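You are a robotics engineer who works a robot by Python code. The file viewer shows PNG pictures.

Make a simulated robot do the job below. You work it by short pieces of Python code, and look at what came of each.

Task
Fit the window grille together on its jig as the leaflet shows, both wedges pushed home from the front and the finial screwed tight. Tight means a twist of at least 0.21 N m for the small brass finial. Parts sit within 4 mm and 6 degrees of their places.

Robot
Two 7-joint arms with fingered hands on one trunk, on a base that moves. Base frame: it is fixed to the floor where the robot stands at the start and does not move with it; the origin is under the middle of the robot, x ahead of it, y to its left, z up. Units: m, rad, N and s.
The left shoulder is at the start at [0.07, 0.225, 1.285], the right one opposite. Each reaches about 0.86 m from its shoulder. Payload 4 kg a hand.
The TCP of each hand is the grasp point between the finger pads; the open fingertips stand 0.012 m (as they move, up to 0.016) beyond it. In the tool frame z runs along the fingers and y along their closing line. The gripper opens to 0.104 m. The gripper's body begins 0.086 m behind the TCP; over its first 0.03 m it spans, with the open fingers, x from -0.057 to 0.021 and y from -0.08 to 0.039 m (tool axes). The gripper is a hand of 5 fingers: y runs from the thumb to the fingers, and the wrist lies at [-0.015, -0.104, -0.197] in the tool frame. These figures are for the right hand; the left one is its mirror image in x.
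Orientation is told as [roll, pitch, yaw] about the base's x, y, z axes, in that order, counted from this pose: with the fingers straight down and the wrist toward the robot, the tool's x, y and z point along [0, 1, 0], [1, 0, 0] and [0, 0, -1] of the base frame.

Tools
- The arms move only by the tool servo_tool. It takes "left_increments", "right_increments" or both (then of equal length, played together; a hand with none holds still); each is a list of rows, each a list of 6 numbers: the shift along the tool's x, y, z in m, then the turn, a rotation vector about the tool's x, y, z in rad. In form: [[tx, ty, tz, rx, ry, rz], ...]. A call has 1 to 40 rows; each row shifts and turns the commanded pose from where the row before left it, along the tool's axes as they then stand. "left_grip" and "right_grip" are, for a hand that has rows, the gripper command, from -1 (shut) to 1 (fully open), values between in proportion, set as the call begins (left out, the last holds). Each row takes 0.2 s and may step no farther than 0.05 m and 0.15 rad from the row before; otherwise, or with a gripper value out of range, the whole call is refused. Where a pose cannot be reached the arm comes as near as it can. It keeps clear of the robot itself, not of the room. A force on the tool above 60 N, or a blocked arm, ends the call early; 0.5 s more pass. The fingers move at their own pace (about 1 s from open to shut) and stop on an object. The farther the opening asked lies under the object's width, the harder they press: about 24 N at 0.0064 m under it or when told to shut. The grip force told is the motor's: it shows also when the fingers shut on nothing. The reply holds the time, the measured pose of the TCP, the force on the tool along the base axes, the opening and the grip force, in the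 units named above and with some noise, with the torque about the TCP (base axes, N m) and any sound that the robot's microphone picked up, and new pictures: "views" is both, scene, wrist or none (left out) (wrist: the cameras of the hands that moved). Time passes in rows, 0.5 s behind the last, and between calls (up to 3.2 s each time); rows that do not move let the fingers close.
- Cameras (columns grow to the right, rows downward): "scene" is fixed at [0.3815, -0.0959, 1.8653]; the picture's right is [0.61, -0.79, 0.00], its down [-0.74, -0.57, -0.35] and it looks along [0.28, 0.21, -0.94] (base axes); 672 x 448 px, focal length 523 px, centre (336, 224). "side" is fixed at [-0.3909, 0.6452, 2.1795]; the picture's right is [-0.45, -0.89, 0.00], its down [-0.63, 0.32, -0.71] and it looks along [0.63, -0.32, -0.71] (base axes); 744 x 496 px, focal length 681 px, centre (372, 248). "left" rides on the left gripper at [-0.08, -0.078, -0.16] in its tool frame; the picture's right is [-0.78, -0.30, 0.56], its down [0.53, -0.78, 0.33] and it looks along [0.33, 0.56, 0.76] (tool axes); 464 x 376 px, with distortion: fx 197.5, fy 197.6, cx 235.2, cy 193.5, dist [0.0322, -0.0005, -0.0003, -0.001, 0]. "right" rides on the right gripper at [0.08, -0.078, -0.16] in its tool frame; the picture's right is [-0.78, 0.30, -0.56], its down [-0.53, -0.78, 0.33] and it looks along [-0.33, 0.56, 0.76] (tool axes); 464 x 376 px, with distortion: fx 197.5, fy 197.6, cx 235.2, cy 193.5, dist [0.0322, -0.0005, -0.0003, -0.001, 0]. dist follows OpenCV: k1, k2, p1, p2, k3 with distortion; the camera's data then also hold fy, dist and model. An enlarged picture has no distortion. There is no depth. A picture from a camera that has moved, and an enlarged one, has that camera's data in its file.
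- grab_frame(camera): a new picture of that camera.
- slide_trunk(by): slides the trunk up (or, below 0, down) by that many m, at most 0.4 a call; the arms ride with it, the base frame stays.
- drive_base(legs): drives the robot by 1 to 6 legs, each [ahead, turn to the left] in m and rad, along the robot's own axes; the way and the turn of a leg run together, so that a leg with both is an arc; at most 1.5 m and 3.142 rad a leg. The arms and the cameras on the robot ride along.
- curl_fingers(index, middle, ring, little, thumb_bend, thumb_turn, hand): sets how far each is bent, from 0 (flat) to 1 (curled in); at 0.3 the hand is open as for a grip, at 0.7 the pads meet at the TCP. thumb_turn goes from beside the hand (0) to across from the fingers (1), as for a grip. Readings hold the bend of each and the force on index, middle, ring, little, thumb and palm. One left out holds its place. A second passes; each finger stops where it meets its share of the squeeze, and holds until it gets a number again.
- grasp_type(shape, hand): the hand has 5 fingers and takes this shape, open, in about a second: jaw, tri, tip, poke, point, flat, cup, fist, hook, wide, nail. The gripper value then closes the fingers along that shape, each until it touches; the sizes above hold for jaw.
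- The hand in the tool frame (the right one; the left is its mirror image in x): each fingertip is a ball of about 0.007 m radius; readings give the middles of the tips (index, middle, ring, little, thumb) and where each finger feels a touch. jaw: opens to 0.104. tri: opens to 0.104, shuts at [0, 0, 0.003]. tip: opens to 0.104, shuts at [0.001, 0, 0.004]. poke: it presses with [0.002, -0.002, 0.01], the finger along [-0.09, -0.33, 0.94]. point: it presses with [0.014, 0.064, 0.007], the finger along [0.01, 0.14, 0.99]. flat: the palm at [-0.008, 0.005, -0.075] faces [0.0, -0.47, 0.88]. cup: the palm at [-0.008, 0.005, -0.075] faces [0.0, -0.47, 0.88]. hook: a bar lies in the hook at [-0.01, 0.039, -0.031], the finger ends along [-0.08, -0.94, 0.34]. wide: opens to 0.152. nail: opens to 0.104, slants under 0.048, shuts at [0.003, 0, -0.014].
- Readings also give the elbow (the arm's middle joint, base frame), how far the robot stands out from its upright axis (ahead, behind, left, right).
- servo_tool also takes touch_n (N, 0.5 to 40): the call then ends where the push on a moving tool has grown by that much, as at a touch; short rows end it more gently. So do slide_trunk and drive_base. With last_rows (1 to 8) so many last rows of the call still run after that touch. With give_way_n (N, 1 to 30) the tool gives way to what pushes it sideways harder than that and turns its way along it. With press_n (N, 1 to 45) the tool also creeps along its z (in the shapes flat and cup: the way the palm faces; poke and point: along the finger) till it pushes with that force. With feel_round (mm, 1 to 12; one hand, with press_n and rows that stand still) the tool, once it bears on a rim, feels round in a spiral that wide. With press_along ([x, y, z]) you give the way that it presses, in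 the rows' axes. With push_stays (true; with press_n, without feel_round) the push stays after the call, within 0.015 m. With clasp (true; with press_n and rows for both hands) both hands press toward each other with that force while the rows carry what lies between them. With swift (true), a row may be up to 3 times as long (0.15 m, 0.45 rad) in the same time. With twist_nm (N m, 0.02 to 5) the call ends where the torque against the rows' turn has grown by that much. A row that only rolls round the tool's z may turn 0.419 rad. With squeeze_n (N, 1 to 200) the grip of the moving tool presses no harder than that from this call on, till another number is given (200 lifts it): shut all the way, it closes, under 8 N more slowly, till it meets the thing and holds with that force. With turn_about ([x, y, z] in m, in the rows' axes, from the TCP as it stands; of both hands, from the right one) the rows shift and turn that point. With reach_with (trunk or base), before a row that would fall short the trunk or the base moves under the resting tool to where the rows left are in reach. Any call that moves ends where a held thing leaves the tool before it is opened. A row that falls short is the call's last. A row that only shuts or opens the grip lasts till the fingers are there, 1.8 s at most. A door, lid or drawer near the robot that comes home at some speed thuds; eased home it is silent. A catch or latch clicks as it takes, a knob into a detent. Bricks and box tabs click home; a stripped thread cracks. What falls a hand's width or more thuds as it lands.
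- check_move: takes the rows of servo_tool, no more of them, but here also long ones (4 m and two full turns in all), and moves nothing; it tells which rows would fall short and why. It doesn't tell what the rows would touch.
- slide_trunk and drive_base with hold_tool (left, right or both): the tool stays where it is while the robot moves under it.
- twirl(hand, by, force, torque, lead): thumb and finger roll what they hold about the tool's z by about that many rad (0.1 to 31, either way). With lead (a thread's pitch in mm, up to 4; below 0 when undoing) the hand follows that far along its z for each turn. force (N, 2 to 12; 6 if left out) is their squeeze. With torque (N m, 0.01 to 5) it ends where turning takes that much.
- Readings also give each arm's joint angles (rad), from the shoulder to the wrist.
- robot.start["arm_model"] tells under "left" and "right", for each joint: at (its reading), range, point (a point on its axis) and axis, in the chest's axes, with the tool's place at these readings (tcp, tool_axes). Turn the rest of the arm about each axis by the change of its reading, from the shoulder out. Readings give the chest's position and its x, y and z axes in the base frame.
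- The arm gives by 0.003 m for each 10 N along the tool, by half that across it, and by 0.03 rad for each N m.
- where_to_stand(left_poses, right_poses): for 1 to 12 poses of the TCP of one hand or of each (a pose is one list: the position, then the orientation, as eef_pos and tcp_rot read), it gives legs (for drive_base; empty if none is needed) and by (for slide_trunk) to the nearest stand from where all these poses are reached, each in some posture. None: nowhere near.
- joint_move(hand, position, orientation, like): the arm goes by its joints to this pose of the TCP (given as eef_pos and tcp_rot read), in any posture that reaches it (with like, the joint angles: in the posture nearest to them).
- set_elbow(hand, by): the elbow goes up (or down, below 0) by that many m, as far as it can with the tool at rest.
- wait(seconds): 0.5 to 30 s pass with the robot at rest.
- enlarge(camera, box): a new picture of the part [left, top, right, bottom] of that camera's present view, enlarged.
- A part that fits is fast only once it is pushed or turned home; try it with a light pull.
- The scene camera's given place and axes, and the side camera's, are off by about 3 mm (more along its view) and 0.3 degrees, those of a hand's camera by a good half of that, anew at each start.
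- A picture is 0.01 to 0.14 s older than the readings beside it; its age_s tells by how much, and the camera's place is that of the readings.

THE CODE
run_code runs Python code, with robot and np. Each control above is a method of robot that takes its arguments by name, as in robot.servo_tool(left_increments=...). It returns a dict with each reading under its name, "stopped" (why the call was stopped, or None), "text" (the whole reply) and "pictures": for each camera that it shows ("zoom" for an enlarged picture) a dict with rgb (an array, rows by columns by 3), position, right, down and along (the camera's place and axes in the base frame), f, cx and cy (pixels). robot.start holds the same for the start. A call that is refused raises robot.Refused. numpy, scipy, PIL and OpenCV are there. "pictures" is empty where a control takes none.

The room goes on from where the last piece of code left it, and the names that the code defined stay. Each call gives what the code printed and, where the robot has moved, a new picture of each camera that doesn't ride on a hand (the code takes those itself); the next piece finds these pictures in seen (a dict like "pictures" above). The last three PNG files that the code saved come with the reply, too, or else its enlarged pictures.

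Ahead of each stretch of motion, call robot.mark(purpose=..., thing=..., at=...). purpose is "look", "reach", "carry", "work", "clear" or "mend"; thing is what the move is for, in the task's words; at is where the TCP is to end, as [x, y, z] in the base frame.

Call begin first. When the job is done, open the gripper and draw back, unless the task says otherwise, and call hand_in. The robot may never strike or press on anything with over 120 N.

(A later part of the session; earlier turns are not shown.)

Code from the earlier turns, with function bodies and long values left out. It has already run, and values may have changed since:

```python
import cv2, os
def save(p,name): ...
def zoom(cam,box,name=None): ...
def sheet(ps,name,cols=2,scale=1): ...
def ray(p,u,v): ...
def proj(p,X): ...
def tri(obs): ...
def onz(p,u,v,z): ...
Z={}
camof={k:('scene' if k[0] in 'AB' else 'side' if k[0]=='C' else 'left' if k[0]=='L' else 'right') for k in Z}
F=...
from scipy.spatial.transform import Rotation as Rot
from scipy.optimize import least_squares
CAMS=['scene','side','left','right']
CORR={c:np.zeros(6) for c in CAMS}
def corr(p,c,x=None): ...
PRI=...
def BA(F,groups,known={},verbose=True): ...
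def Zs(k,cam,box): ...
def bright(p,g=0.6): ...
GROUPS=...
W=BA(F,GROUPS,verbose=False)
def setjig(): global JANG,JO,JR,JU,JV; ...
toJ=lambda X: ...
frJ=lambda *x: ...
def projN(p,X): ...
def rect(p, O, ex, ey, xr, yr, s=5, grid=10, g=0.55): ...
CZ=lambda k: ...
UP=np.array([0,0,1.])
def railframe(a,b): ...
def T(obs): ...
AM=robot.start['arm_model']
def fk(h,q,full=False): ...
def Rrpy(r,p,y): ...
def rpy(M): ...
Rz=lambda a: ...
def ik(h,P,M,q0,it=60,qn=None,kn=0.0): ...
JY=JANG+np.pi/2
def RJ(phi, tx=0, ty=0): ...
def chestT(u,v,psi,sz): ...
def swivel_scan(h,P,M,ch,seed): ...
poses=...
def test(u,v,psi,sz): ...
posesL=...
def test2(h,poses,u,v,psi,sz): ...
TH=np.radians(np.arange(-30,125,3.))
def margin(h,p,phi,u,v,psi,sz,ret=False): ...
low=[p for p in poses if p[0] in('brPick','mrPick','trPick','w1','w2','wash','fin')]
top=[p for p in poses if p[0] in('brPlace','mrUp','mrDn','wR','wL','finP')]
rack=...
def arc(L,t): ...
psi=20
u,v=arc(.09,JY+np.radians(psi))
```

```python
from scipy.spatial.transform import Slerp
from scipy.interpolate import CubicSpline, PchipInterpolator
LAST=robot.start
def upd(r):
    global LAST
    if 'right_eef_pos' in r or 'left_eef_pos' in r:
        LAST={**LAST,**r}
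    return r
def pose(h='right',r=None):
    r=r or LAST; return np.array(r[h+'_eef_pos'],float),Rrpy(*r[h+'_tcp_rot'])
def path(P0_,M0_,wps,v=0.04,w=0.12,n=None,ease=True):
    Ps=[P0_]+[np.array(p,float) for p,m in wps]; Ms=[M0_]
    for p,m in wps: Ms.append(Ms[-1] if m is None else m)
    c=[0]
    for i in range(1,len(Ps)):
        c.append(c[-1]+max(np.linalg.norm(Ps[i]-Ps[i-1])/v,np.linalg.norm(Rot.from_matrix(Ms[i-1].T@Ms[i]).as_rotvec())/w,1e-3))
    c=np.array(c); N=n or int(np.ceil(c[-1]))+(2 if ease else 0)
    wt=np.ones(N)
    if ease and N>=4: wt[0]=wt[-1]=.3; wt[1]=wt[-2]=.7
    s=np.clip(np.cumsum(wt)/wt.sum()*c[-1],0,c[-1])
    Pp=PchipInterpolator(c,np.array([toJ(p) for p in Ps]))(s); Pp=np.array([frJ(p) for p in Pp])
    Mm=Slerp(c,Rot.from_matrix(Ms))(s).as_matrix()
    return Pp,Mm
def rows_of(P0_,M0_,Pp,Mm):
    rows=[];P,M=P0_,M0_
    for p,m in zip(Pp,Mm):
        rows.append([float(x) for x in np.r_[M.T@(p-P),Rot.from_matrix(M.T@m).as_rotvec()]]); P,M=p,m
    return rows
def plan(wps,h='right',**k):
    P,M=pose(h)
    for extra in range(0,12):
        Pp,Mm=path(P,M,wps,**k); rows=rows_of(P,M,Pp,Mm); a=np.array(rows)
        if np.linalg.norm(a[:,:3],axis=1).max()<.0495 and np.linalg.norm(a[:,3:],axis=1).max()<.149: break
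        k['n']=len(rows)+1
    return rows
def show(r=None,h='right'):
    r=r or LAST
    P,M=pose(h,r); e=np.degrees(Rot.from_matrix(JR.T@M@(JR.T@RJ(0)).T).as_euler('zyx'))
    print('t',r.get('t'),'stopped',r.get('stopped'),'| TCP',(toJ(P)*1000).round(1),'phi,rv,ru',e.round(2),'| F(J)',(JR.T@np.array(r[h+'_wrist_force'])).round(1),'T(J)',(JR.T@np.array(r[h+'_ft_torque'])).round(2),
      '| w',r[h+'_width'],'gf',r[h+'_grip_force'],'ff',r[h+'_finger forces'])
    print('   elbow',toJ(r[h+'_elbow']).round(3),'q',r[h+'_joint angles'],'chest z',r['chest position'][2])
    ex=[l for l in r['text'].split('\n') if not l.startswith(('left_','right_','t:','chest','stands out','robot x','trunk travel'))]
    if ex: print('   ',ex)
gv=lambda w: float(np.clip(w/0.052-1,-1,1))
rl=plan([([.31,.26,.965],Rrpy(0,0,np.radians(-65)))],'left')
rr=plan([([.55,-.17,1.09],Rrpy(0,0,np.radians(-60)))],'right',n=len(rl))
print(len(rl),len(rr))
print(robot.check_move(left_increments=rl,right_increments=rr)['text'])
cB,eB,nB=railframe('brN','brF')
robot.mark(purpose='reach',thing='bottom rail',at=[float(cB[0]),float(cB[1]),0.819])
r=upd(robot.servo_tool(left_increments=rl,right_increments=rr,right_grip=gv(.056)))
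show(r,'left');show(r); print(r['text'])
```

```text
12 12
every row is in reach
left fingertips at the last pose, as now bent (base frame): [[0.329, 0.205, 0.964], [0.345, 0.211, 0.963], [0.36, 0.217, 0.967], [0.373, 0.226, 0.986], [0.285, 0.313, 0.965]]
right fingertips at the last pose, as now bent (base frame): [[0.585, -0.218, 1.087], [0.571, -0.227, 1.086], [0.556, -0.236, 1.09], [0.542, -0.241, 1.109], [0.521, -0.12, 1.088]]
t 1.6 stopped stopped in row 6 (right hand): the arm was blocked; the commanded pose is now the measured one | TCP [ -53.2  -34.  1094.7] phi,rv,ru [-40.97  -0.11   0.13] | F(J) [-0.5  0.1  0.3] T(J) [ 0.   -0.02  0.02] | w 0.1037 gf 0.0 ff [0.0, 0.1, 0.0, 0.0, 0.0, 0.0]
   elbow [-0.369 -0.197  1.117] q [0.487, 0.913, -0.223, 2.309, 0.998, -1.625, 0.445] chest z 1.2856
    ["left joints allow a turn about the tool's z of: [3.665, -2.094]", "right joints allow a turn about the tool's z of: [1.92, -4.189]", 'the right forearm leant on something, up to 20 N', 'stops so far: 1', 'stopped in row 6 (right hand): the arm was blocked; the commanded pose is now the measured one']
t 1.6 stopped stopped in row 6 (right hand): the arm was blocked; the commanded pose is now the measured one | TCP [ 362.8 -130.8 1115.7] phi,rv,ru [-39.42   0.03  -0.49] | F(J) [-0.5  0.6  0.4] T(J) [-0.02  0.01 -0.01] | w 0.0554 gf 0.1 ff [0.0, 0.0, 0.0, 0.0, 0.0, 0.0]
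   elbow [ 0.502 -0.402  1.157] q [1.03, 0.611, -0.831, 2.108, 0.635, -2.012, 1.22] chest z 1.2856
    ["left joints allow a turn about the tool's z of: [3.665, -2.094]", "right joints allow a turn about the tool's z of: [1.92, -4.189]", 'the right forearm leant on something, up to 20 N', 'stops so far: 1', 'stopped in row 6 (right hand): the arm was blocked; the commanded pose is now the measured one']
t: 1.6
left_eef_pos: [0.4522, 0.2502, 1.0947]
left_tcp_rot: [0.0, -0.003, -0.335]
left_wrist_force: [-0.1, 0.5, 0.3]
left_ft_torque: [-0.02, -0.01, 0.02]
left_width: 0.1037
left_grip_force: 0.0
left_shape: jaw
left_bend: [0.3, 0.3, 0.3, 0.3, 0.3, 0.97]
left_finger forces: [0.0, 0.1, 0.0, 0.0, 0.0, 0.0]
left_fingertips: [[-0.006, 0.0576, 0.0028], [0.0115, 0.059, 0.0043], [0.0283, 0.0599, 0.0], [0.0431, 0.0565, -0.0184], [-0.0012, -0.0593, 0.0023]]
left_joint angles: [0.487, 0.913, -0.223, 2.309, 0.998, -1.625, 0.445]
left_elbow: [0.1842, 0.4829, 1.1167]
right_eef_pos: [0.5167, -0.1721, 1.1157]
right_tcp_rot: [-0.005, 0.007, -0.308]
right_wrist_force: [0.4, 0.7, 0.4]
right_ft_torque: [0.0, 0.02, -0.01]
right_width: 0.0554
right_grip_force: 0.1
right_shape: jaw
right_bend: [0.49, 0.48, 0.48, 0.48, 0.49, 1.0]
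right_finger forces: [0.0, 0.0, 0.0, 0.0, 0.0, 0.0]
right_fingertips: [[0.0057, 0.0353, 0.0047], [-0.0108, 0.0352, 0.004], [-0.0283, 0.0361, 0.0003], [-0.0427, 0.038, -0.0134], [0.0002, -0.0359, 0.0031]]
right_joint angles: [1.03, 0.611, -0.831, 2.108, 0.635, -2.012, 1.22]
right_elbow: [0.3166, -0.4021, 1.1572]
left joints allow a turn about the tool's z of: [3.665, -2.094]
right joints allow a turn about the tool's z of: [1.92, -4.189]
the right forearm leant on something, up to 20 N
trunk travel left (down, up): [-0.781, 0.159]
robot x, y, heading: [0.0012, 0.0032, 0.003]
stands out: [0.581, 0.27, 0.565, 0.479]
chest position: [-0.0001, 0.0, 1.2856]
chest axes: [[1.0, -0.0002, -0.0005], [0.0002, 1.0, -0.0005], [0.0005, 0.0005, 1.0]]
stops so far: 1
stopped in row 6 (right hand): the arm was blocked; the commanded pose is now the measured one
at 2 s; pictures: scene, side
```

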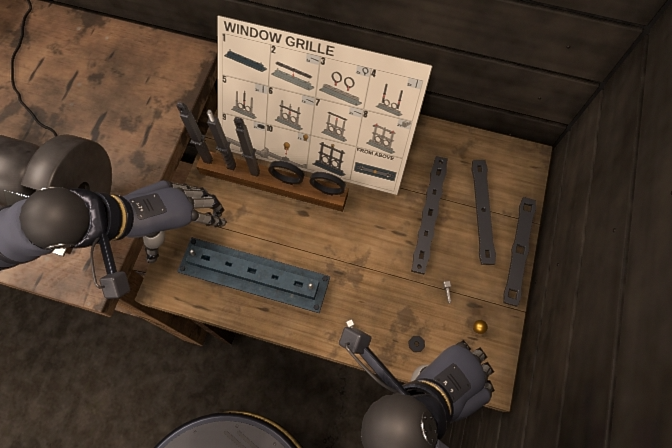

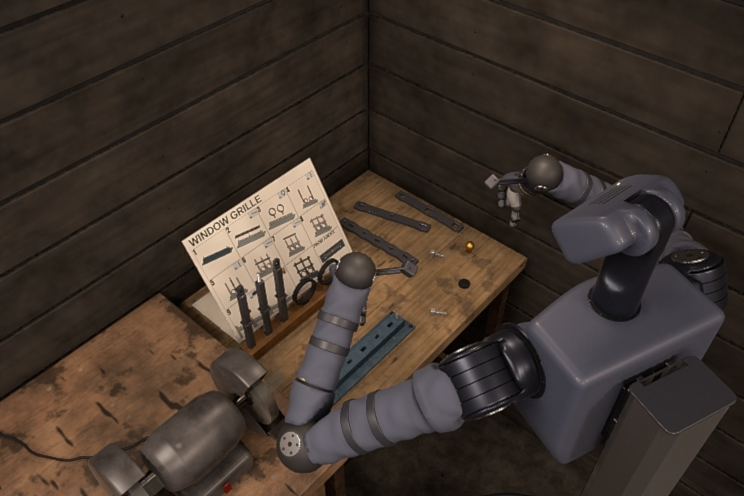

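```python
def chest(r=None):
    r=r or LAST; return np.array(r['chest position']),np.array(r['chest axes']).T
def swivel(h,q):
    pts=fk(h,q,True)[2]; S,E,Wr=pts[1],pts[3],pts[5]; n=(Wr-S)/np.linalg.norm(Wr-S)
    dn=-UP+n*n[2]; dn/=np.linalg.norm(dn); side=np.cross(n,dn)*(1 if h=='left' else -1)
    return np.degrees(np.arctan2((E-S)@side,(E-S)@dn))
for h in ['left','right']:
    P0_,M0_=pose(h,robot.start); P1,M1=pose(h); c,Rc=chest()
    q=np.array(AM[h]['at'])
    Pp,Mm=path(P0_,M0_,[(P1,M1)],n=20,ease=False)
    for p,m in zip(Pp,Mm): q,e=ik(h,Rc.T@(p-c),Rc.T@m,q)
    qa=np.array(LAST[h+'_joint angles'])
    print(h,'minnorm',q.round(3),swivel(h,q),'actual',qa,swivel(h,qa),'start',swivel(h,AM[h]['at']))
    out,e=swivel_scan(h,P1,M1,(c,Rc),qa)
    lo,hi=np.array(AM[h]['range']).T
    for qq in sorted(out,key=lambda x:swivel(h,x))[::2]:
        print('   ',round(swivel(h,qq)),qq.round(2),toJ(c+Rc@fk(h,qq,True)[2][3]).round(3),np.sum(((qq-(lo+hi)/2)/(hi-lo)*2)**2).round(3))
```

```text
left minnorm [ 0.443  0.712 -0.079  2.303  0.901 -1.799  0.313] 38.49168624009031 actual [ 0.487  0.913 -0.223  2.309  0.998 -1.625  0.445] 51.7856351927292 start 35.81686207973024
    24 [ 0.44  0.49  0.04  2.3   0.76 -1.97  0.15] [-0.265 -0.21   1.031] 1.938
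    33 [ 0.44  0.63 -0.03  2.3   0.86 -1.86  0.26] [-0.304 -0.205  1.052] 1.792
    43 [ 0.45  0.78 -0.12  2.3   0.94 -1.74  0.36] [-0.34  -0.201  1.081] 1.66
    52 [ 0.49  0.92 -0.22  2.3   1.   -1.62  0.44] [-0.37  -0.198  1.114] 1.548
    60 [ 0.55  1.04 -0.34  2.3   1.05 -1.5   0.51] [-0.393 -0.195  1.148] 1.463
    68 [ 0.65  1.14 -0.49  2.3   1.09 -1.4   0.57] [-0.409 -0.194  1.18 ] 1.41
    73 [ 0.78  1.22 -0.65  2.3   1.12 -1.32  0.61] [-0.419 -0.193  1.207] 1.39
    78 [ 0.92  1.27 -0.82  2.3   1.13 -1.25  0.64] [-0.424 -0.193  1.228] 1.399
    81 [ 1.07  1.3  -0.99  2.3   1.15 -1.2   0.67] [-0.427 -0.193  1.245] 1.435
    84 [ 1.22  1.32 -1.17  2.3   1.16 -1.16  0.69] [-0.429 -0.193  1.259] 1.495
    87 [ 1.38  1.34 -1.34  2.3   1.16 -1.12  0.71] [-0.43  -0.193  1.272] 1.578
    89 [ 1.54  1.34 -1.52  2.3   1.17 -1.08  0.73] [-0.431 -0.193  1.284] 1.682
    91 [ 1.7   1.34 -1.69  2.3   1.18 -1.05  0.74] [-0.431 -0.193  1.295] 1.806
    94 [ 1.86  1.33 -1.87  2.3   1.18 -1.01  0.76] [-0.43  -0.194  1.308] 1.95
    96 [ 2.02  1.32 -2.04  2.3   1.19 -0.97  0.78] [-0.429 -0.194  1.321] 2.112
    100 [ 2.17  1.29 -2.21  2.3   1.19 -0.92  0.8 ] [-0.427 -0.195  1.336] 2.29
    103 [ 2.32  1.25 -2.39  2.3   1.2  -0.86  0.83] [-0.423 -0.196  1.354] 2.478
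    108 [ 2.46  1.19 -2.55  2.3   1.2  -0.79  0.87] [-0.417 -0.197  1.377] 2.67
right minnorm [ 1.04   0.616 -0.839  2.102  0.647 -2.007  1.225] 57.101493679407675 actual [ 1.03   0.611 -0.831  2.108  0.635 -2.012  1.22 ] 56.58497089414187 start 41.55984317187429
    57 [ 1.04  0.62 -0.84  2.1   0.65 -2.01  1.22] [ 0.503 -0.403  1.157] 1.874
    64 [ 1.15  0.68 -0.97  2.1   0.74 -1.93  1.32] [ 0.519 -0.408  1.186] 1.866
    72 [ 1.27  0.73 -1.12  2.1   0.83 -1.86  1.4 ] [ 0.531 -0.413  1.217] 1.878
    78 [ 1.39  0.77 -1.27  2.1   0.9  -1.78  1.47] [ 0.539 -0.417  1.248] 1.913
    85 [ 1.53  0.79 -1.43  2.1   0.96 -1.69  1.54] [ 0.543 -0.42   1.278] 1.97
    92 [ 1.66  0.8  -1.59  2.1   1.02 -1.61  1.59] [ 0.543 -0.422  1.308] 2.049
    98 [ 1.8   0.79 -1.74  2.1   1.07 -1.52  1.64] [ 0.54  -0.424  1.339] 2.149
    105 [ 1.94  0.77 -1.9   2.1   1.12 -1.43  1.69] [ 0.534 -0.426  1.37 ] 2.268
    112 [ 2.07  0.72 -2.06  2.1   1.16 -1.33  1.74] [ 0.523 -0.426  1.401] 2.404
    120 [ 2.19  0.66 -2.21  2.1   1.21 -1.22  1.79] [ 0.507 -0.426  1.433] 2.556
    128 [ 2.3   0.59 -2.35  2.1   1.26 -1.1   1.83] [ 0.486 -0.425  1.464] 2.721
    136 [ 2.4   0.49 -2.48  2.1   1.3  -0.97  1.88] [ 0.459 -0.422  1.494] 2.9
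at 2 s; pictures: none, as the robot has not moved
```

```python
def simq(rows,h='right',ch=None,q0=None,P0=None,verbose=True,every=3):
    P,M=P0 or pose(h); c,Rc=ch or chest(); q=np.array(LAST[h+'_joint angles'] if q0 is None else q0,float); out=[]
    for i,rw in enumerate(rows):
        P=P+M@np.array(rw[:3]); M=M@Rot.from_rotvec(rw[3:]).as_matrix()
        q,e=ik(h,Rc.T@(P-c),Rc.T@M,q,it=30)
        pts=fk(h,q,True)[2]; E=toJ(c+Rc@pts[3]); S,Wr=toJ(c+Rc@pts[1]),toJ(c+Rc@pts[5])
        n=(Wr-S)/np.linalg.norm(Wr-S); C_=S+n*((E-S)@n); rad=np.linalg.norm(E-C_); umax=C_[0]+rad*np.sqrt(1-n[0]**2)
        out.append((q.copy(),E,e))
        if verbose and (i%every==0 or i==len(rows)-1 or e>.002): print('  ',i,'tcp',toJ(P).round(3),'elb',E.round(3),'umax',umax.round(3),'sw',round(swivel(h,q)),'q',q.round(2),'err',round(e,4))
    return out
rl=plan([([.31,.26,.965],Rrpy(0,0,np.radians(-65)))],'left')
P,M=pose()
rr=plan([([.52,-.07,1.04],M)],'right',n=len(rl))
o=simq(rl,'left'); o=simq(rr,every=1)
```

```text
0 tcp [-0.056 -0.04   1.089] elb [-0.377 -0.205  1.113] umax 0.13 sw 53 q [ 0.44  0.93 -0.2   2.31  1.02 -1.59  0.41] err 0.0
   3 tcp [-0.08  -0.089  1.039] elb [-0.429 -0.271  1.122] umax 0.113 sw 62 q [ 0.02  1.05  0.03  2.38  1.19 -1.32  0.05] err 0.0
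   6 tcp [-0.106 -0.144  0.984] elb [-0.455 -0.333  1.127] umax 0.091 sw 69 q [-0.39  1.04  0.22  2.38  1.35 -1.19 -0.45] err 0.0
   8 tcp [-0.115 -0.162  0.965] elb [-0.458 -0.35   1.128] umax 0.084 sw 71 q [-0.49  1.02  0.25  2.37  1.39 -1.18 -0.63] err 0.0
   0 tcp [ 0.359 -0.129  1.112] elb [ 0.501 -0.401  1.154] umax 0.542 sw 57 q [ 1.04  0.6  -0.85  2.1   0.64 -2.01  1.23] err 0.0
   1 tcp [ 0.349 -0.125  1.105] elb [ 0.495 -0.395  1.15 ] umax 0.537 sw 57 q [ 1.03  0.58 -0.87  2.09  0.61 -2.01  1.25] err 0.0
   2 tcp [ 0.336 -0.119  1.094] elb [ 0.487 -0.388  1.145] umax 0.529 sw 57 q [ 1.02  0.54 -0.9   2.08  0.58 -2.    1.27] err 0.0
   3 tcp [ 0.323 -0.113  1.083] elb [ 0.478 -0.381  1.139] umax 0.521 sw 57 q [ 1.01  0.51 -0.94  2.06  0.55 -2.    1.29] err 0.0
   4 tcp [ 0.309 -0.107  1.072] elb [ 0.469 -0.375  1.134] umax 0.512 sw 57 q [ 1.    0.47 -0.97  2.04  0.51 -1.99  1.31] err 0.0
   5 tcp [ 0.296 -0.102  1.062] elb [ 0.46  -0.368  1.129] umax 0.503 sw 56 q [ 1.    0.44 -1.    2.01  0.48 -1.98  1.33] err 0.0
   6 tcp [ 0.283 -0.096  1.051] elb [ 0.45  -0.362  1.124] umax 0.493 sw 56 q [ 0.99  0.4  -1.03  1.99  0.45 -1.97  1.35] err 0.0
   7 tcp [ 0.273 -0.092  1.043] elb [ 0.443 -0.358  1.12 ] umax 0.485 sw 56 q [ 0.98  0.38 -1.05  1.96  0.43 -1.96  1.36] err 0.0
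   8 tcp [ 0.269 -0.09   1.04 ] elb [ 0.44  -0.356  1.119] umax 0.482 sw 56 q [ 0.98  0.37 -1.06  1.95  0.43 -1.96  1.37] err 0.0
at 2 s; pictures: none, as the robot has not moved
```

```python
rl=plan([([.32,.24,.965],Rrpy(0,0,np.radians(-55)))],'left')
rr=plan([([.52,-.08,1.04],pose()[1])],'right',n=len(rl))
robot.mark(purpose='mend',thing='right elbow off the wall',at=[.52,-.08,1.04])
r=upd(robot.servo_tool(left_increments=rl,right_increments=rr))
show(r,'left');show(r); print(r['stands out'],r['left_elbow'],r['right_elbow'],swivel('right',r['right_joint angles']),swivel('left',r['left_joint angles']))
```

```text
t 3.6 stopped None | TCP [ -91.5 -161.4  965.3] phi,rv,ru [-76.84   0.15   0.14] | F(J) [ 0.1  0.2 -0.8] T(J) [0.02 0.05 0.01] | w 0.1037 gf 0.0 ff [0.0, 0.0, 0.1, 0.0, 0.0, 0.1]
   elbow [-0.452 -0.34   1.121] q [-0.422, 1.018, 0.136, 2.44, 1.187, -1.127, -0.33] chest z 1.2847
    ["left joints allow a turn about the tool's z of: [4.014, -0.175]", "right joints allow a turn about the tool's z of: [1.396, -4.363]", 'the right forearm leant on something, up to 6 N', 'stops so far: 1']
t 3.6 stopped None | TCP [ 277.6  -94.3 1040.1] phi,rv,ru [-39.31   0.12  -0.42] | F(J) [-0.1  0.   0.5] T(J) [0.02 0.   0.02] | w 0.0554 gf 0.0 ff [0.1, 0.0, 0.0, 0.0, 0.0, 0.0]
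   elbow [ 0.469 -0.356  1.16 ] q [1.134, 0.461, -1.232, 1.977, 0.588, -1.873, 1.518] chest z 1.2847
    ["left joints allow a turn about the tool's z of: [4.014, -0.175]", "right joints allow a turn about the tool's z of: [1.396, -4.363]", 'the right forearm leant on something, up to 6 N', 'stops so far: 1']
[0.584, 0.27, 0.589, 0.425] [0.0202, 0.5075, 1.1209] [0.3473, -0.3541, 1.1603] 67.50718439664377 69.20797843933005
at 4 s; pictures: scene, side
```

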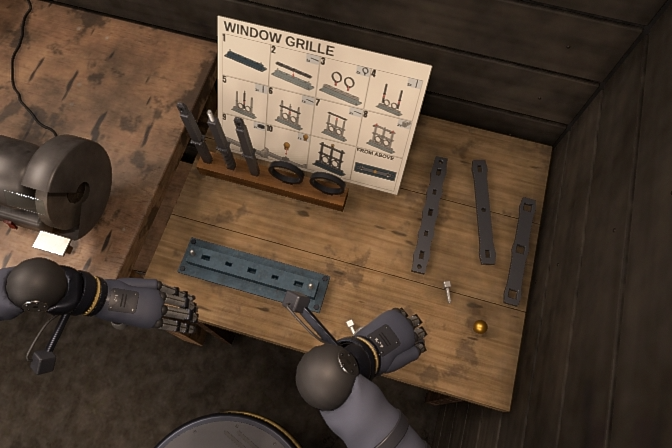

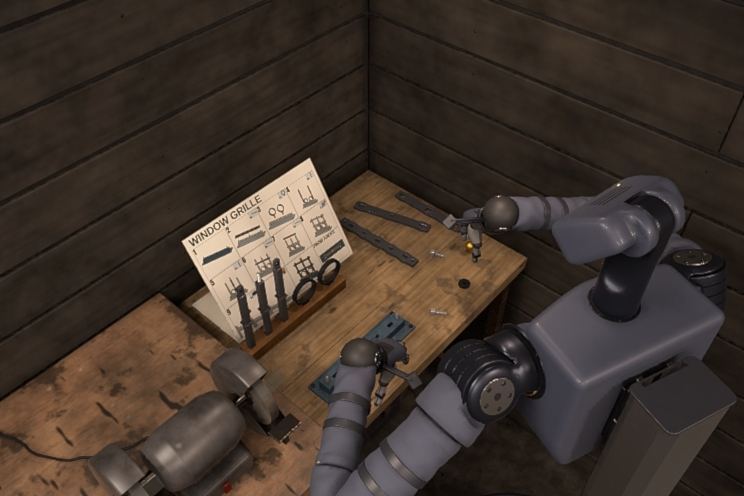

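```python
robot.mark(purpose='reach',thing='bottom rail',at=[float(cB[0]),float(cB[1]),0.819])
r=upd(robot.drive_base(legs=[[0.10,float(JY+np.radians(22))]]))
show(r,'left');show(r); print(r['robot x, y, heading'],toJ(r['chest position']),r['chest axes'])
Zs('R1','right',[0,0,464,376]); Zs('L1','left',[0,0,464,376])
sheet([bright(Z['R1']),bright(Z['L1'])],'a.png',scale=1.6)
```

```text
t 6.1 stopped None | TCP [-327.8 -242.6  965.9] phi,rv,ru [-33.18   0.17  -0.16] | F(J) [-0.4 -0.1 -0.5] T(J) [ 0.    0.   -0.04] | w 0.1037 gf 0.1 ff [0.0, 0.0, 0.1, 0.0, 0.0, 0.0]
   elbow [-0.466 -0.622  1.123] q [-0.426, 1.019, 0.14, 2.44, 1.189, -1.127, -0.33] chest z 1.2841
    ['stops so far: 1']
t 6.1 stopped None | TCP [-108.4   62.6 1040.1] phi,rv,ru [ 4.29 -0.25 -0.21] | F(J) [-0.7  0.3 -0.5] T(J) [-0.01  0.01 -0.03] | w 0.0554 gf 0.0 ff [0.0, 0.0, 0.0, 0.0, 0.1, 0.0]
   elbow [0.211 0.007 1.161] q [1.134, 0.461, -1.23, 1.974, 0.586, -1.871, 1.517] chest z 1.2841
    ['stops so far: 1']
[0.0921, 0.0377, 0.759] [ 0.0118 -0.4495  1.2841] [[0.7241, 0.6897, 0.0001], [-0.6897, 0.7241, 0.0004], [0.0002, -0.0004, 1.0]]
at 6 s; pictures: scene, side, a.png
```

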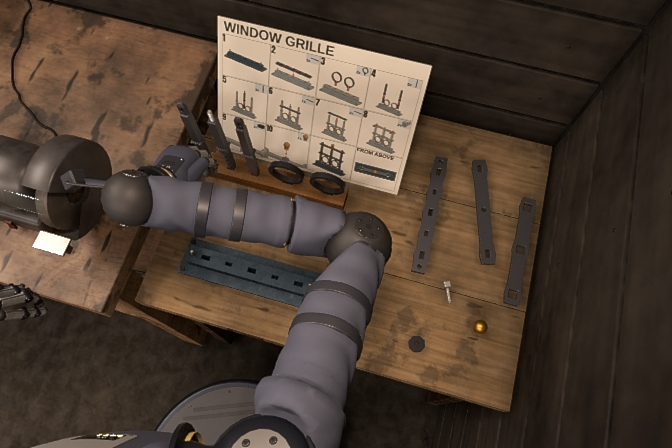

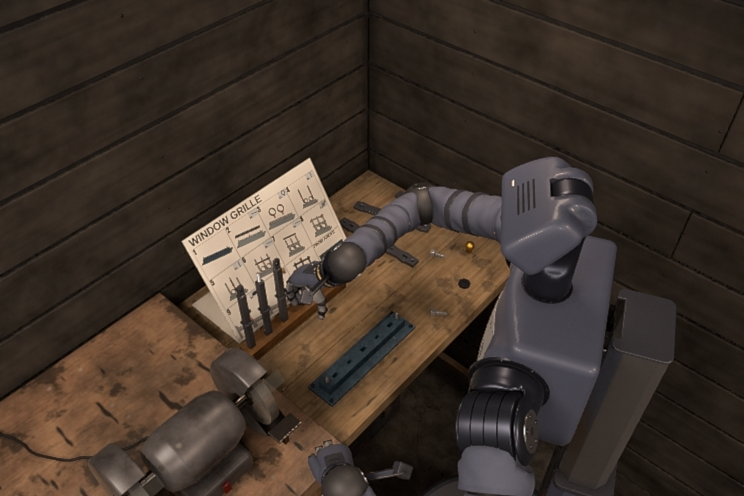

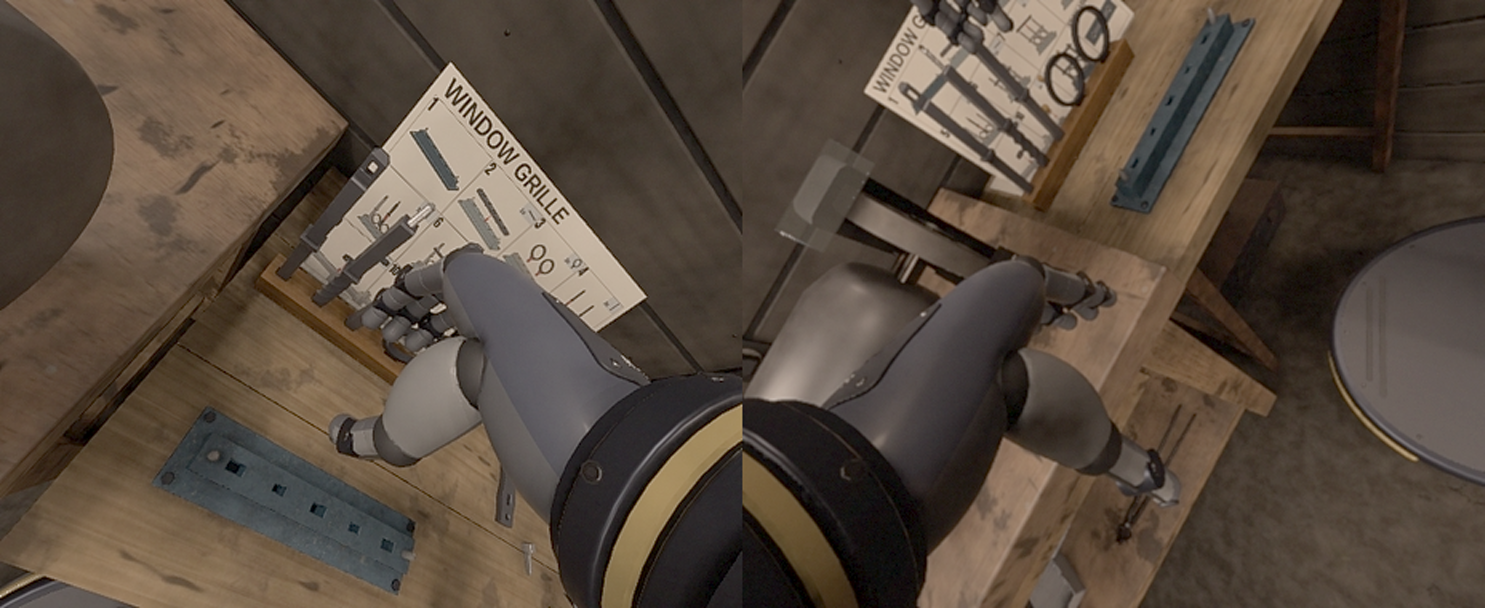

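```python
Zs('R_jig2','right',[90,245,270,376]); Zs('R_bars2','right',[155,85,285,200]); Zs('L_jig2','left',[215,0,345,140]); Zs('L_rack2','left',[90,0,250,135]); Zs('D_jig2','side',[300,305,425,410]);Zs('D_h2','side',[280,262,345,325])
sheet([bright(Z['R_jig2']),bright(Z['R_bars2'])],'a.png',scale=2)
sheet([bright(Z['L_jig2']),bright(Z['L_rack2'])],'b.png',scale=2)
sheet([bright(Z['D_jig2']),bright(Z['D_h2'])],'c.png',scale=1.25)
print(LAST['right_fingertips'])
for n in ['pinL','pinR','h1','h3','h5']: print(n,proj(CZ('R_jig2'),W[n])*2,proj(CZ('L_jig2'),W[n])*2,proj(CZ('D_jig2'),W[n])*1.25)
```

```text
[[0.0057, 0.0353, 0.0047], [-0.0108, 0.0352, 0.004], [-0.0283, 0.0361, 0.0003], [-0.0427, 0.038, -0.0134], [0.0002, -0.0359, 0.0031]]
pinL [248.4554 245.1333] [221.1932 572.2204] [257.4374 423.9743]
pinR [872.7742 566.6369] [527.9024  28.3992] [668.925   51.3139]
h1 [309.2964 282.7865] [278.5914 550.2158] [304.5642 412.1426]
h3 [568.6266 413.7476] [395.8203 340.2257] [470.6283 259.2053]
h5 [787.3896 525.3536] [512.7921 131.9152] [627.4126 115.7876]
at 6 s; pictures: a.png, b.png, c.png
```

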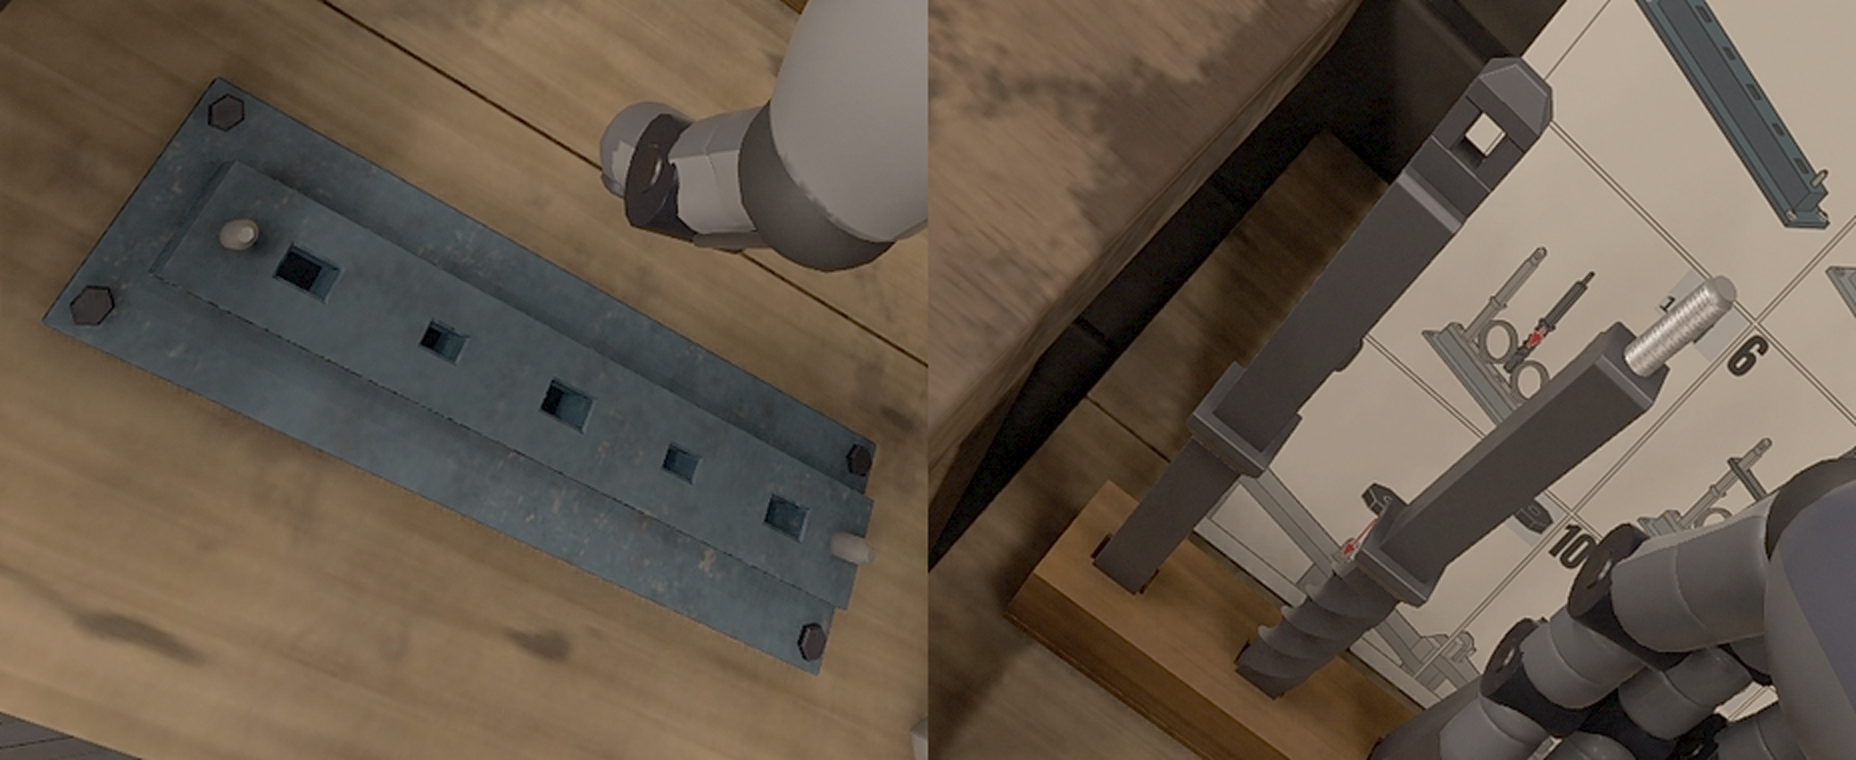

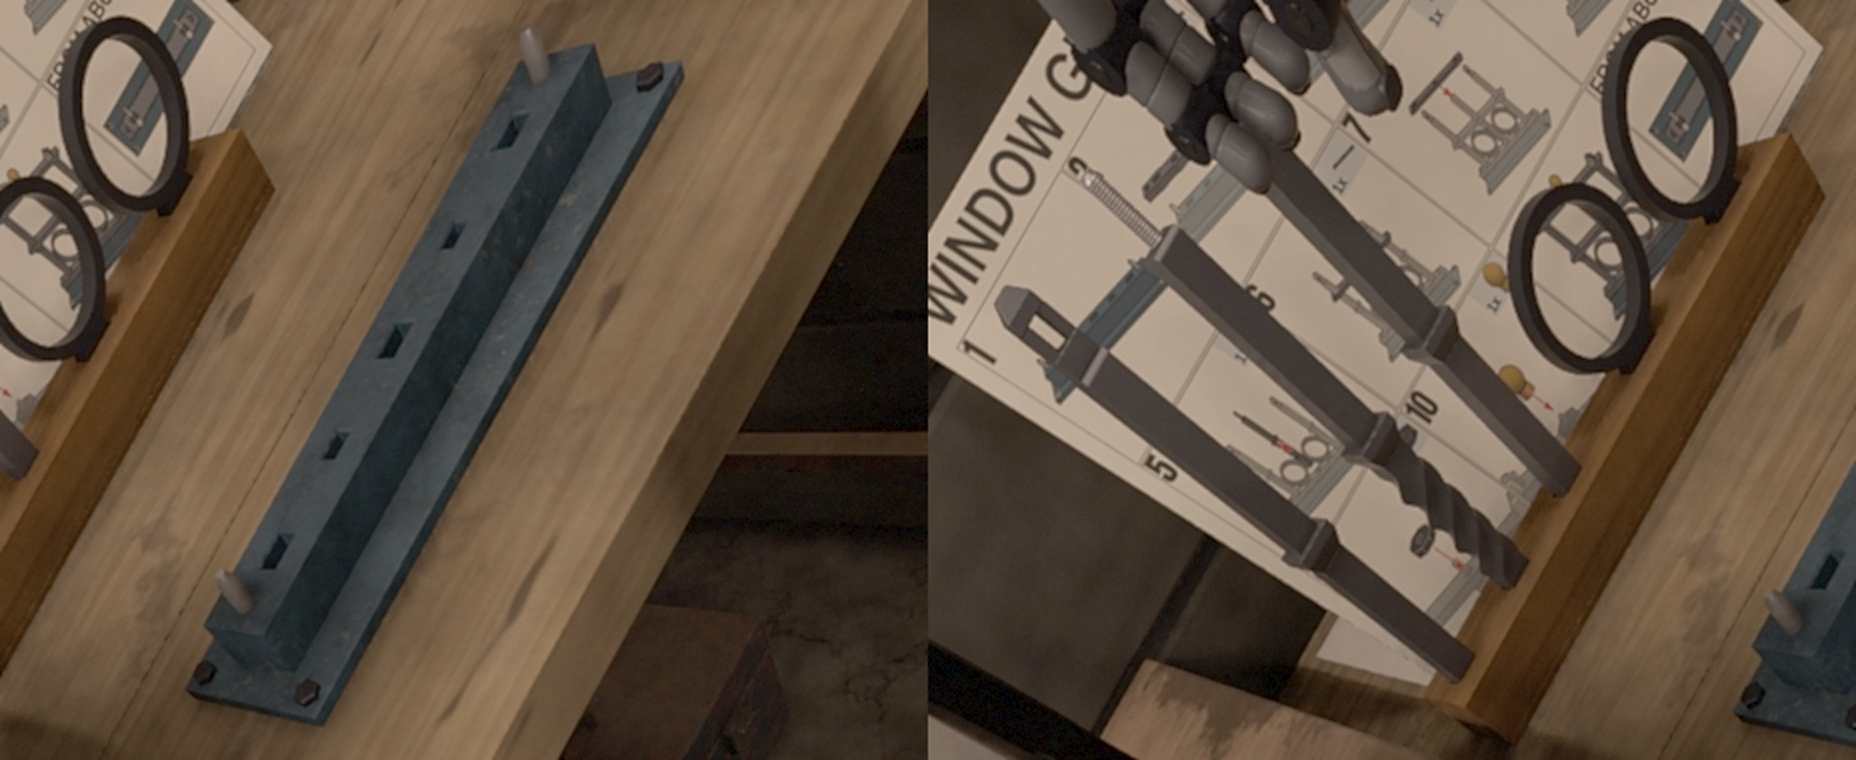

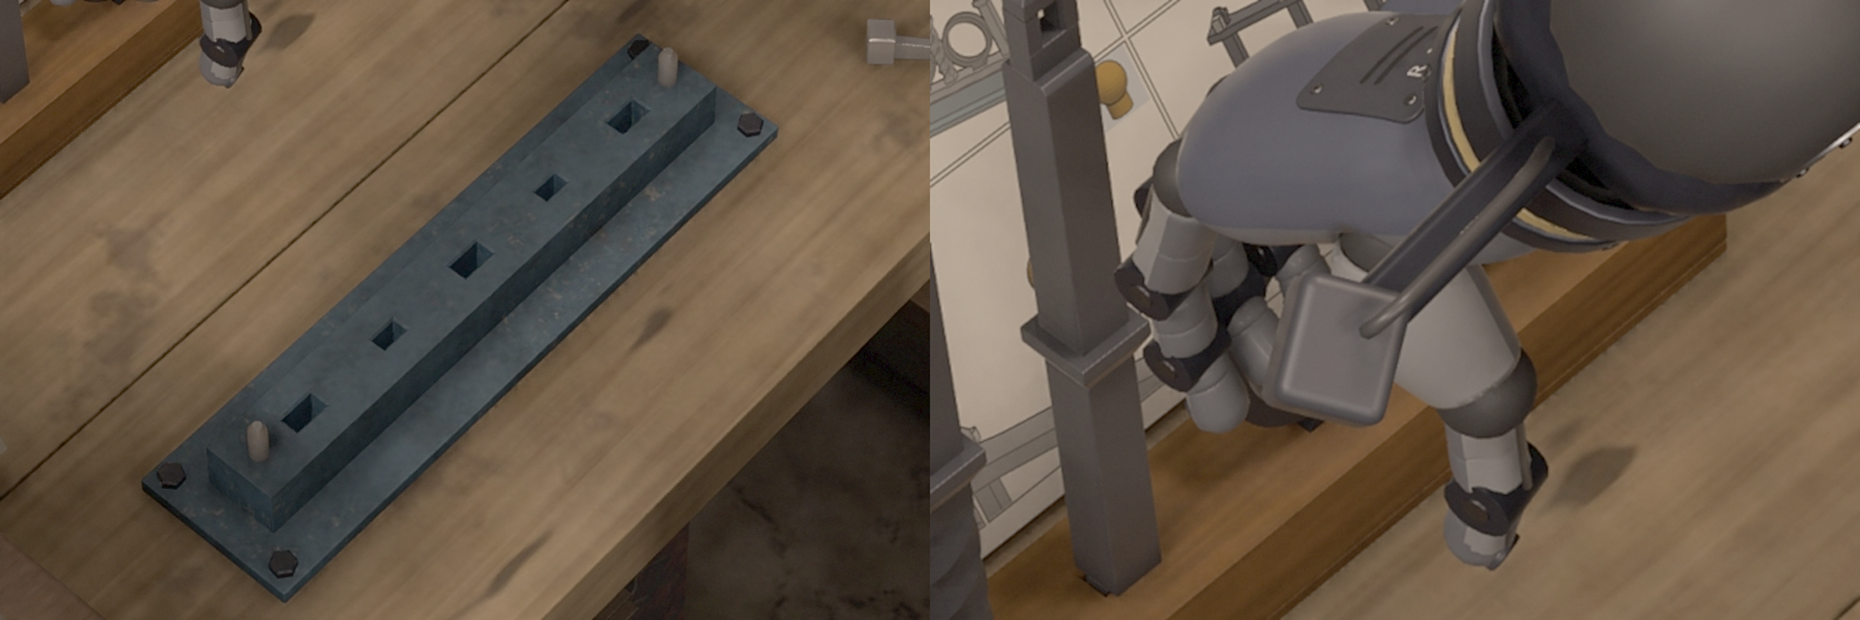

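```python
def add(n,k,u,v): F.setdefault(n,[]).append((k,u,v))
for n,(u,v) in dict(pinL=(244,234),pinR=(868,553),h1=(308,272),h2=(443,342),h3=(567,405),h4=(682,463),h5=(786,517),boltLF=(226,112),boltLN=(92,304),boltRF=(859,459),boltRN=(813,641)).items(): add(n,'R_jig2',u/2,v/2)
for n,(u,v) in dict(pinL=(222,575),pinR=(528,31),h1=(277,551),h2=(337,445),h3=(395,340),h4=(453,236),h5=(512,132),boltLF=(203,670),boltLN=(306,690),boltRN=(649,75)).items(): add(n,'L_jig2',u/2,v/2)
for n,(u,v) in dict(pinL=(257.5,424),pinR=(668.5,51),h1=(304,413),h2=(389,334),h3=(471,260),h4=(550,187),h5=(628,116),boltLF=(171,474),boltLN=(283,562),boltRN=(750,122)).items(): add(n,'D_jig2',u/1.25,v/1.25)
for n,(u,v) in dict(stud=(1722,289),b1top=(1535,74),b1hole=(1477,138),b1shFL=(1404,178),b1shFR=(1458,229),b2shFR=(1649,404)).items(): add(n,'R_bars2',(u-928)/2,v/2)
for n,(u,v) in dict(stud=(1076,168),b1top=(1005,297),b1hole=(1048,331),rkFRt=(1788,132),rkFRb=(1825,195),b3baFL=(1563,496),b3baFR=(1581,467)).items(): add(n,'L_rack2',(u-928)/2,v/2)
if 'rkBRt' in F: del F['rkBRt']; GROUPS[-1].remove('rkBRt')
from scipy.sparse import lil_matrix
PD={}
def pkey(k): return (camof[k],)+tuple(np.round(Z[k]['position'],5))+tuple(np.round(Z[k]['along'],4))
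def CZ(k):
    p=corr(Z[k],camof[k]); 
    return corr(p,None,PD[pkey(k)]) if pkey(k) in PD else p
def BA(F,groups,known={},verbose=True):
    names=list(F); keys=sorted({k for n in F for k,u,v in F[n]}); pks=sorted({pkey(k) for k in keys if camof[k] in('left','right')})
    X0=np.array([W[n] if n in W else tri([(CZ(k),u,v) for k,u,v in F[n]])[0] for n in names])
    obs={k:[(i,u,v) for i,n in enumerate(names) for kk,u,v in F[n] if kk==k] for k in keys}; obs={k:np.array(o) for k,o in obs.items()}
    n0=24+6*len(pks); kp={k:pkey(k) for k in keys}
    def res(x):
        X=x[n0:].reshape(-1,3); r=[x[6*i:6*i+6]/PRI[c] for i,c in enumerate(CAMS)]
        r.append(x[24:n0]/np.tile([.0005]*3+[.0015]*3,len(pks)))
        for k in keys:
            i=CAMS.index(camof[k]); p=corr(Z[k],None,x[6*i:6*i+6])
            if kp[k] in pks: j=24+6*pks.index(kp[k]); p=corr(p,None,x[j:j+6])
            o=obs[k]; Xi=X[o[:,0].astype(int)]; u,v=projN(p,Xi); sig=np.hypot(.7,.0003*p['f']/np.linalg.norm(Xi-p['position'],axis=1))
            r+=[(u-o[:,1])/sig,(v-o[:,2])/sig]
        for n in known: r.append((X[names.index(n)]-known[n][0])/known[n][1])
        for g in groups:
            zs=np.array([X[names.index(n)][2] for n in g]); r.append((zs-zs.mean())/0.0002)
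        r.append([(np.linalg.norm(X[names.index('pinR')]-X[names.index('pinL')])-.25)/.0004])
        return np.concatenate(r)
    x0=np.r_[np.concatenate([CORR[c] for c in CAMS]),np.concatenate([PD.get(k,np.zeros(6)) for k in pks]),X0.ravel()]
    s=least_squares(res,x0,loss='soft_l1',x_scale=0.001,max_nfev=30)
    for i,c in enumerate(CAMS): CORR[c]=s.x[6*i:6*i+6]
    for i,k in enumerate(pks): PD[k]=s.x[24+6*i:30+6*i]
    sd=np.sqrt(np.diag(np.linalg.inv(s.jac.T@s.jac)))[n0:].reshape(-1,3)
    Wn=dict(zip(names,s.x[n0:].reshape(-1,3)))
    print('cost',round(s.cost,1),len(s.fun),'sd h3',sd[names.index('h3')]*1000)
    for c in CAMS: print(c,CORR[c]*1000)
    for k in pks: print(k[0],(PD[k]*1000).round(1))
    return Wn
def rep(ns):
    for n in ns: print(n,(toJ(W[n])*1000).round(1),[float(e) for e in tri([(CZ(k),u,v) for k,u,v in F[n]])[1]])
W=BA(F,GROUPS); rep(W)
```

```text
cost 70.9 391 sd h3 [1.8605 1.5584 2.3478]
scene [ 1.3099 -0.1947  2.8516  3.0814 -1.9209 -3.1101]
side [ 0.9472 -0.1956 -3.391  -2.457  -0.4762  0.0079]
left [-0.9885  0.4323  0.2964  2.0451  0.4066  0.0501]
right [-1.6813  1.1724 -4.9576 -3.0669 -0.3299  2.0473]
left [-0.1 -0.1  0.   0.4  0.4  0.6]
left [ 0.   0.1 -0.   0.  -0.3 -0.5]
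right [ 0.1  0.4 -0.  -2.2  0.5 -0. ]
right [-0.2 -0.3 -0.1  0.8 -0.6  0.5]
pinR [123.9  -0.3 853.4] [0.4, 0.4, 0.1, 0.5, 0.6, 0.4, 0.5]
pinL [-126.8   -0.   853.4] [0.2, 0.1, 0.3, 0.5, 0.5]
boltRF [143.9  30.7 811.9] [0.5, 0.4, 0.2, 0.2]
boltRN [144.  -30.9 812. ] [0.1, 0.3, 0.3, 0.2, 0.2, 0.2, 0.1]
boltLN [-147.   -30.9  811.9] [0.3, 0.1, 0.3, 0.4, 0.2]
boltLF [-147.3   30.9  812. ] [0.2, 0.3, 0.2, 0.4, 0.4]
washer [356.1 -45.5 809.4] [0.1, 0.1, 0.1]
finial [468.1  19.1 823.2] [0.2, 0.3, 0.2]
brN [325.1 109.9 813.7] [0.3, 0.3, 0.2, 0.2]
brF [316.9 360.5 813.7] [0.4, 0.2, 0.5]
trC [431.  273.5 812.1] [0.3, 0.4, 0.2]
h5 [ 98.   -0.2 834.6] [0.5, 0.3, 0.2, 0.4, 0.1, 0.1]
h4 [ 48.1  -0.1 834.6] [0.4, 0.3, 0.3, 0.6, 0.2, 0.4]
h3 [ -1.8  -0.2 834.6] [0.4, 0.2, 0.1, 0.3, 0.1, 0.3]
h2 [-51.5  -0.2 834.6] [0.1, 0.2, 0.2, 0.3, 0.2, 0.1]
h1 [-101.5   -0.3  834.5] [0.4, 0.7, 0.2, 0.3, 0.3]
mrC [522.2 205.2 812.8] [0.7, 0.4, 0.9, 0.2]
mrN [522.3 106.2 812.8] [0.3, 0.8, 0.5]
mrF [521.7 305.  812.7] [0.8, 1.1, 1.1, 0.2]
trN [457.4 177.1 812.1] [0.2, 0.2, 0.3, 0.1]
trF [404.6 368.8 812.1] [0.4, 0.4, 0.3]
w1head [218.5 -44.5 816.8] [0.1, 0.2, 0.3]
w2head [388.5  88.1 816.8] [0.2, 0.4, 0.5, 0.3]
stud [-121.   208.5 1054.7] [1.3, 0.4, 1.0, 1.8]
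b1top [-175.2  209.6 1057.9] [0.4, 0.8, 0.8, 1.0]
b3top [ -65.7  209.4 1058. ] [0.2, 0.2]
b1hole [-176.2  205.8 1041.7] [0.5, 0.1, 0.4, 0.0]
b3hole [ -66.3  205.9 1041.7] [0.5, 0.5]
b3shFL [ -73.2  202.7 1026.2] [0.1, 0.1]
b3shFR [ -58.3  202.8 1026.1] [0.2, 0.2]
b2shFL [-128.3  201.9 1026.1] [0.4, 0.4]
b2shFR [-113.3  201.8 1026. ] [0.5, 0.1, 0.4]
b2shBR [-112.6  214.6 1025.6] [0.9, 0.9]
b1shFL [-182.7  202.5 1026.1] [0.7, 0.2, 0.5]
b1shFR [-167.9  202.4 1026. ] [0.6, 0.5, 0.2]
b3coFL [-77.3 198.  930. ] [0.4, 0.4]
b3coFR [-55.2 198.4 930.1] [0.4, 0.4]
b3baFL [-74.4 201.6 837.5] [1.2, 0.4, 1.5]
b3baFR [-59.1 201.6 837.5] [0.2, 0.4, 0.3]
rkFRt [137.8 187.2 837.4] [0.5, 0.7, 0.7, 0.8]
rkFRb [137.7 187.6 802.9] [0.1, 0.3, 0.4, 0.1]
at 6 s; pictures: none, as the robot has not moved
```

```python
setjig(); JY=JANG+np.pi/2; print(np.degrees(JANG),JO)
def railphi(e): return np.degrees(np.arctan2(e@JV,e@JU))-180
cB,eB,nB=railframe('brN','brF'); phB=railphi(eB); print(toJ(cB),phB)
gB=cB+0.0015*eB; 
wps=[(frJ(.15,.10,1.0),RJ(-55)),(np.r_[gB[:2],.90]-0.02*JV-0.015*JU,RJ(phB+2)),(np.r_[gB[:2],.835],RJ(phB))]
rows=plan(wps); print(len(rows)); o=simq(rows,every=2); print(robot.check_move(right_increments=rows)['text'])
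```

```text
-68.24600913095429 [0.5028 0.2148 0.    ]
[0.3226 0.2355 0.8137] -88.10155226703397
18
   0 tcp [-0.098  0.063  1.04 ] elb [0.218 0.005 1.161] umax 0.224 sw 67 q [ 1.13  0.47 -1.22  1.99  0.59 -1.89  1.54] err 0.0001
   2 tcp [-0.047  0.065  1.037] elb [ 0.249 -0.     1.156] umax 0.255 sw 67 q [ 1.09  0.56 -1.19  2.07  0.59 -2.01  1.69] err 0.0
   4 tcp [0.013 0.072 1.03 ] elb [0.293 0.002 1.193] umax 0.294 sw 77 q [ 1.2   0.72 -1.34  2.12  0.73 -2.01  1.97] err 0.0
   6 tcp [0.072 0.082 1.019] elb [ 0.332 -0.008  1.21 ] umax 0.332 sw 82 q [ 1.24  0.85 -1.41  2.13  0.81 -2.    2.15] err 0.0
   8 tcp [0.13  0.095 1.005] elb [ 0.367 -0.027  1.212] umax 0.367 sw 84 q [ 1.19  0.96 -1.4   2.09  0.84 -2.    2.27] err 0.0
   10 tcp [0.191 0.119 0.986] elb [ 0.397 -0.047  1.216] umax 0.397 sw 87 q [ 1.15  1.07 -1.38  1.99  0.85 -1.94  2.31] err 0.0
   12 tcp [0.257 0.168 0.952] elb [ 0.407 -0.055  1.214] umax 0.407 sw 90 q [ 1.11  1.11 -1.38  1.73  0.85 -1.81  2.28] err 0.0
   14 tcp [0.304 0.213 0.906] elb [ 0.385 -0.044  1.196] umax 0.385 sw 92 q [ 1.07  1.02 -1.39  1.37  0.86 -1.69  2.26] err 0.0
   16 tcp [0.321 0.234 0.848] elb [ 0.355 -0.034  1.17 ] umax 0.355 sw 94 q [ 1.01  0.9  -1.4   1.08  0.84 -1.54  2.23] err 0.0
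   17 tcp [0.323 0.237 0.835] elb [ 0.347 -0.032  1.163] umax 0.347 sw 95 q [ 1.    0.87 -1.41  1.02  0.84 -1.51  2.22] err 0.0
every row is in reach
right fingertips at the last pose, as now bent (base frame): [[0.862, -0.027, 0.831], [0.846, -0.034, 0.831], [0.832, -0.041, 0.835], [0.818, -0.049, 0.848], [0.828, 0.036, 0.832]]
at 6 s; pictures: scene, side
```

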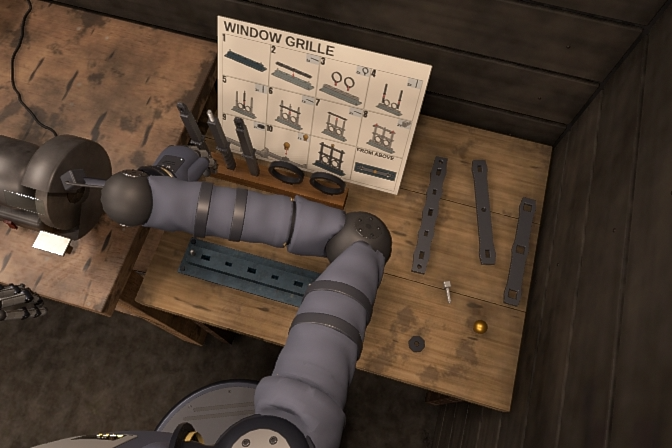

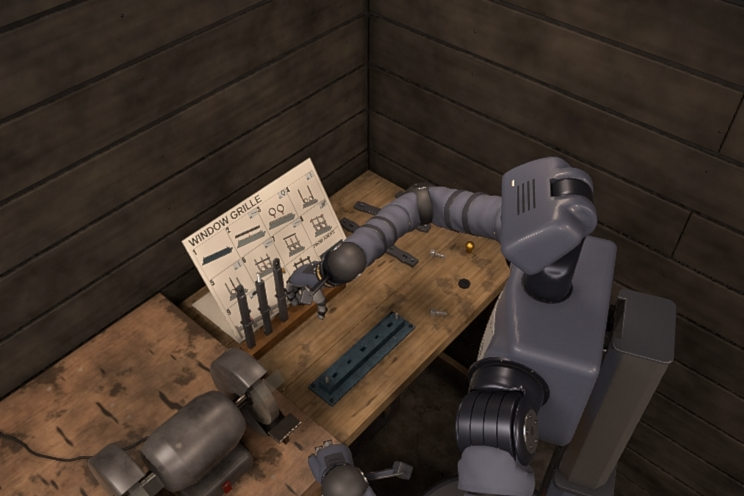

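```python
robot.mark(purpose='reach',thing='bottom rail',at=[float(gB[0]),float(gB[1]),0.816])
r=upd(robot.servo_tool(right_increments=rows)); show()
def box_at(cam,X,half,pic=None):
    p=pic or robot.grab_frame(camera=cam)['pictures'][cam]; u,v=proj(corr(p,cam),X); H,Wd=p['rgb'].shape[:2]
    hx=half; hy=half*H/Wd
    u=np.clip(u,hx,Wd-hx); v=np.clip(v,hy,H-hy)
    return [round(u-hx),round(v-hy),round(u+hx),round(v+hy)]
def look(k,cam,X,half): return Zs(k,cam,box_at(cam,X,half))
def mark_pts(k,pts,g=.6,rad=0):
    im=bright(Z[k],g)['rgb'].copy(); p=CZ(k)
    for X in pts:
        u,v=proj(p,X)
        if abs(u)<5000 and abs(v)<5000: cv2.drawMarker(im,(int(u),int(v)),(0,255,0),cv2.MARKER_CROSS,7,1)
    return {'rgb':im}
def tips(h='right'):
    P,M=pose(h); return [P+M@np.array(t) for t in LAST[h+'_fingertips']]
look('R3','right',cB,130); look('S3','scene',cB,70); look('D3','side',cB,60); look('L3','left',cB,50)
pts=[cB+eB*s for s in (-.125,-.1,-.05,0,.05,.1,.125)]+tips()
sheet([mark_pts(k,pts) for k in ['R3','S3','D3','L3']],'a.png',scale=1.2)
```

```text
t 10.1 stopped None | TCP [322.9 237.3 835. ] phi,rv,ru [-88.16  -0.06   0.  ] | F(J) [ 0.2 -0.7  0.3] T(J) [ 0.01  0.02 -0.02] | w 0.0554 gf 0.0 ff [0.0, 0.0, 0.0, 0.0, 0.1, 0.1]
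   elbow [ 0.342 -0.019  1.188] q [1.138, 0.869, -1.686, 1.018, 1.004, -1.426, 2.278] chest z 1.2858
    ["right joints allow a turn about the tool's z of: [0.524, -1.745]", 'stops so far: 1']
at 10 s; pictures: scene, side, a.png
```

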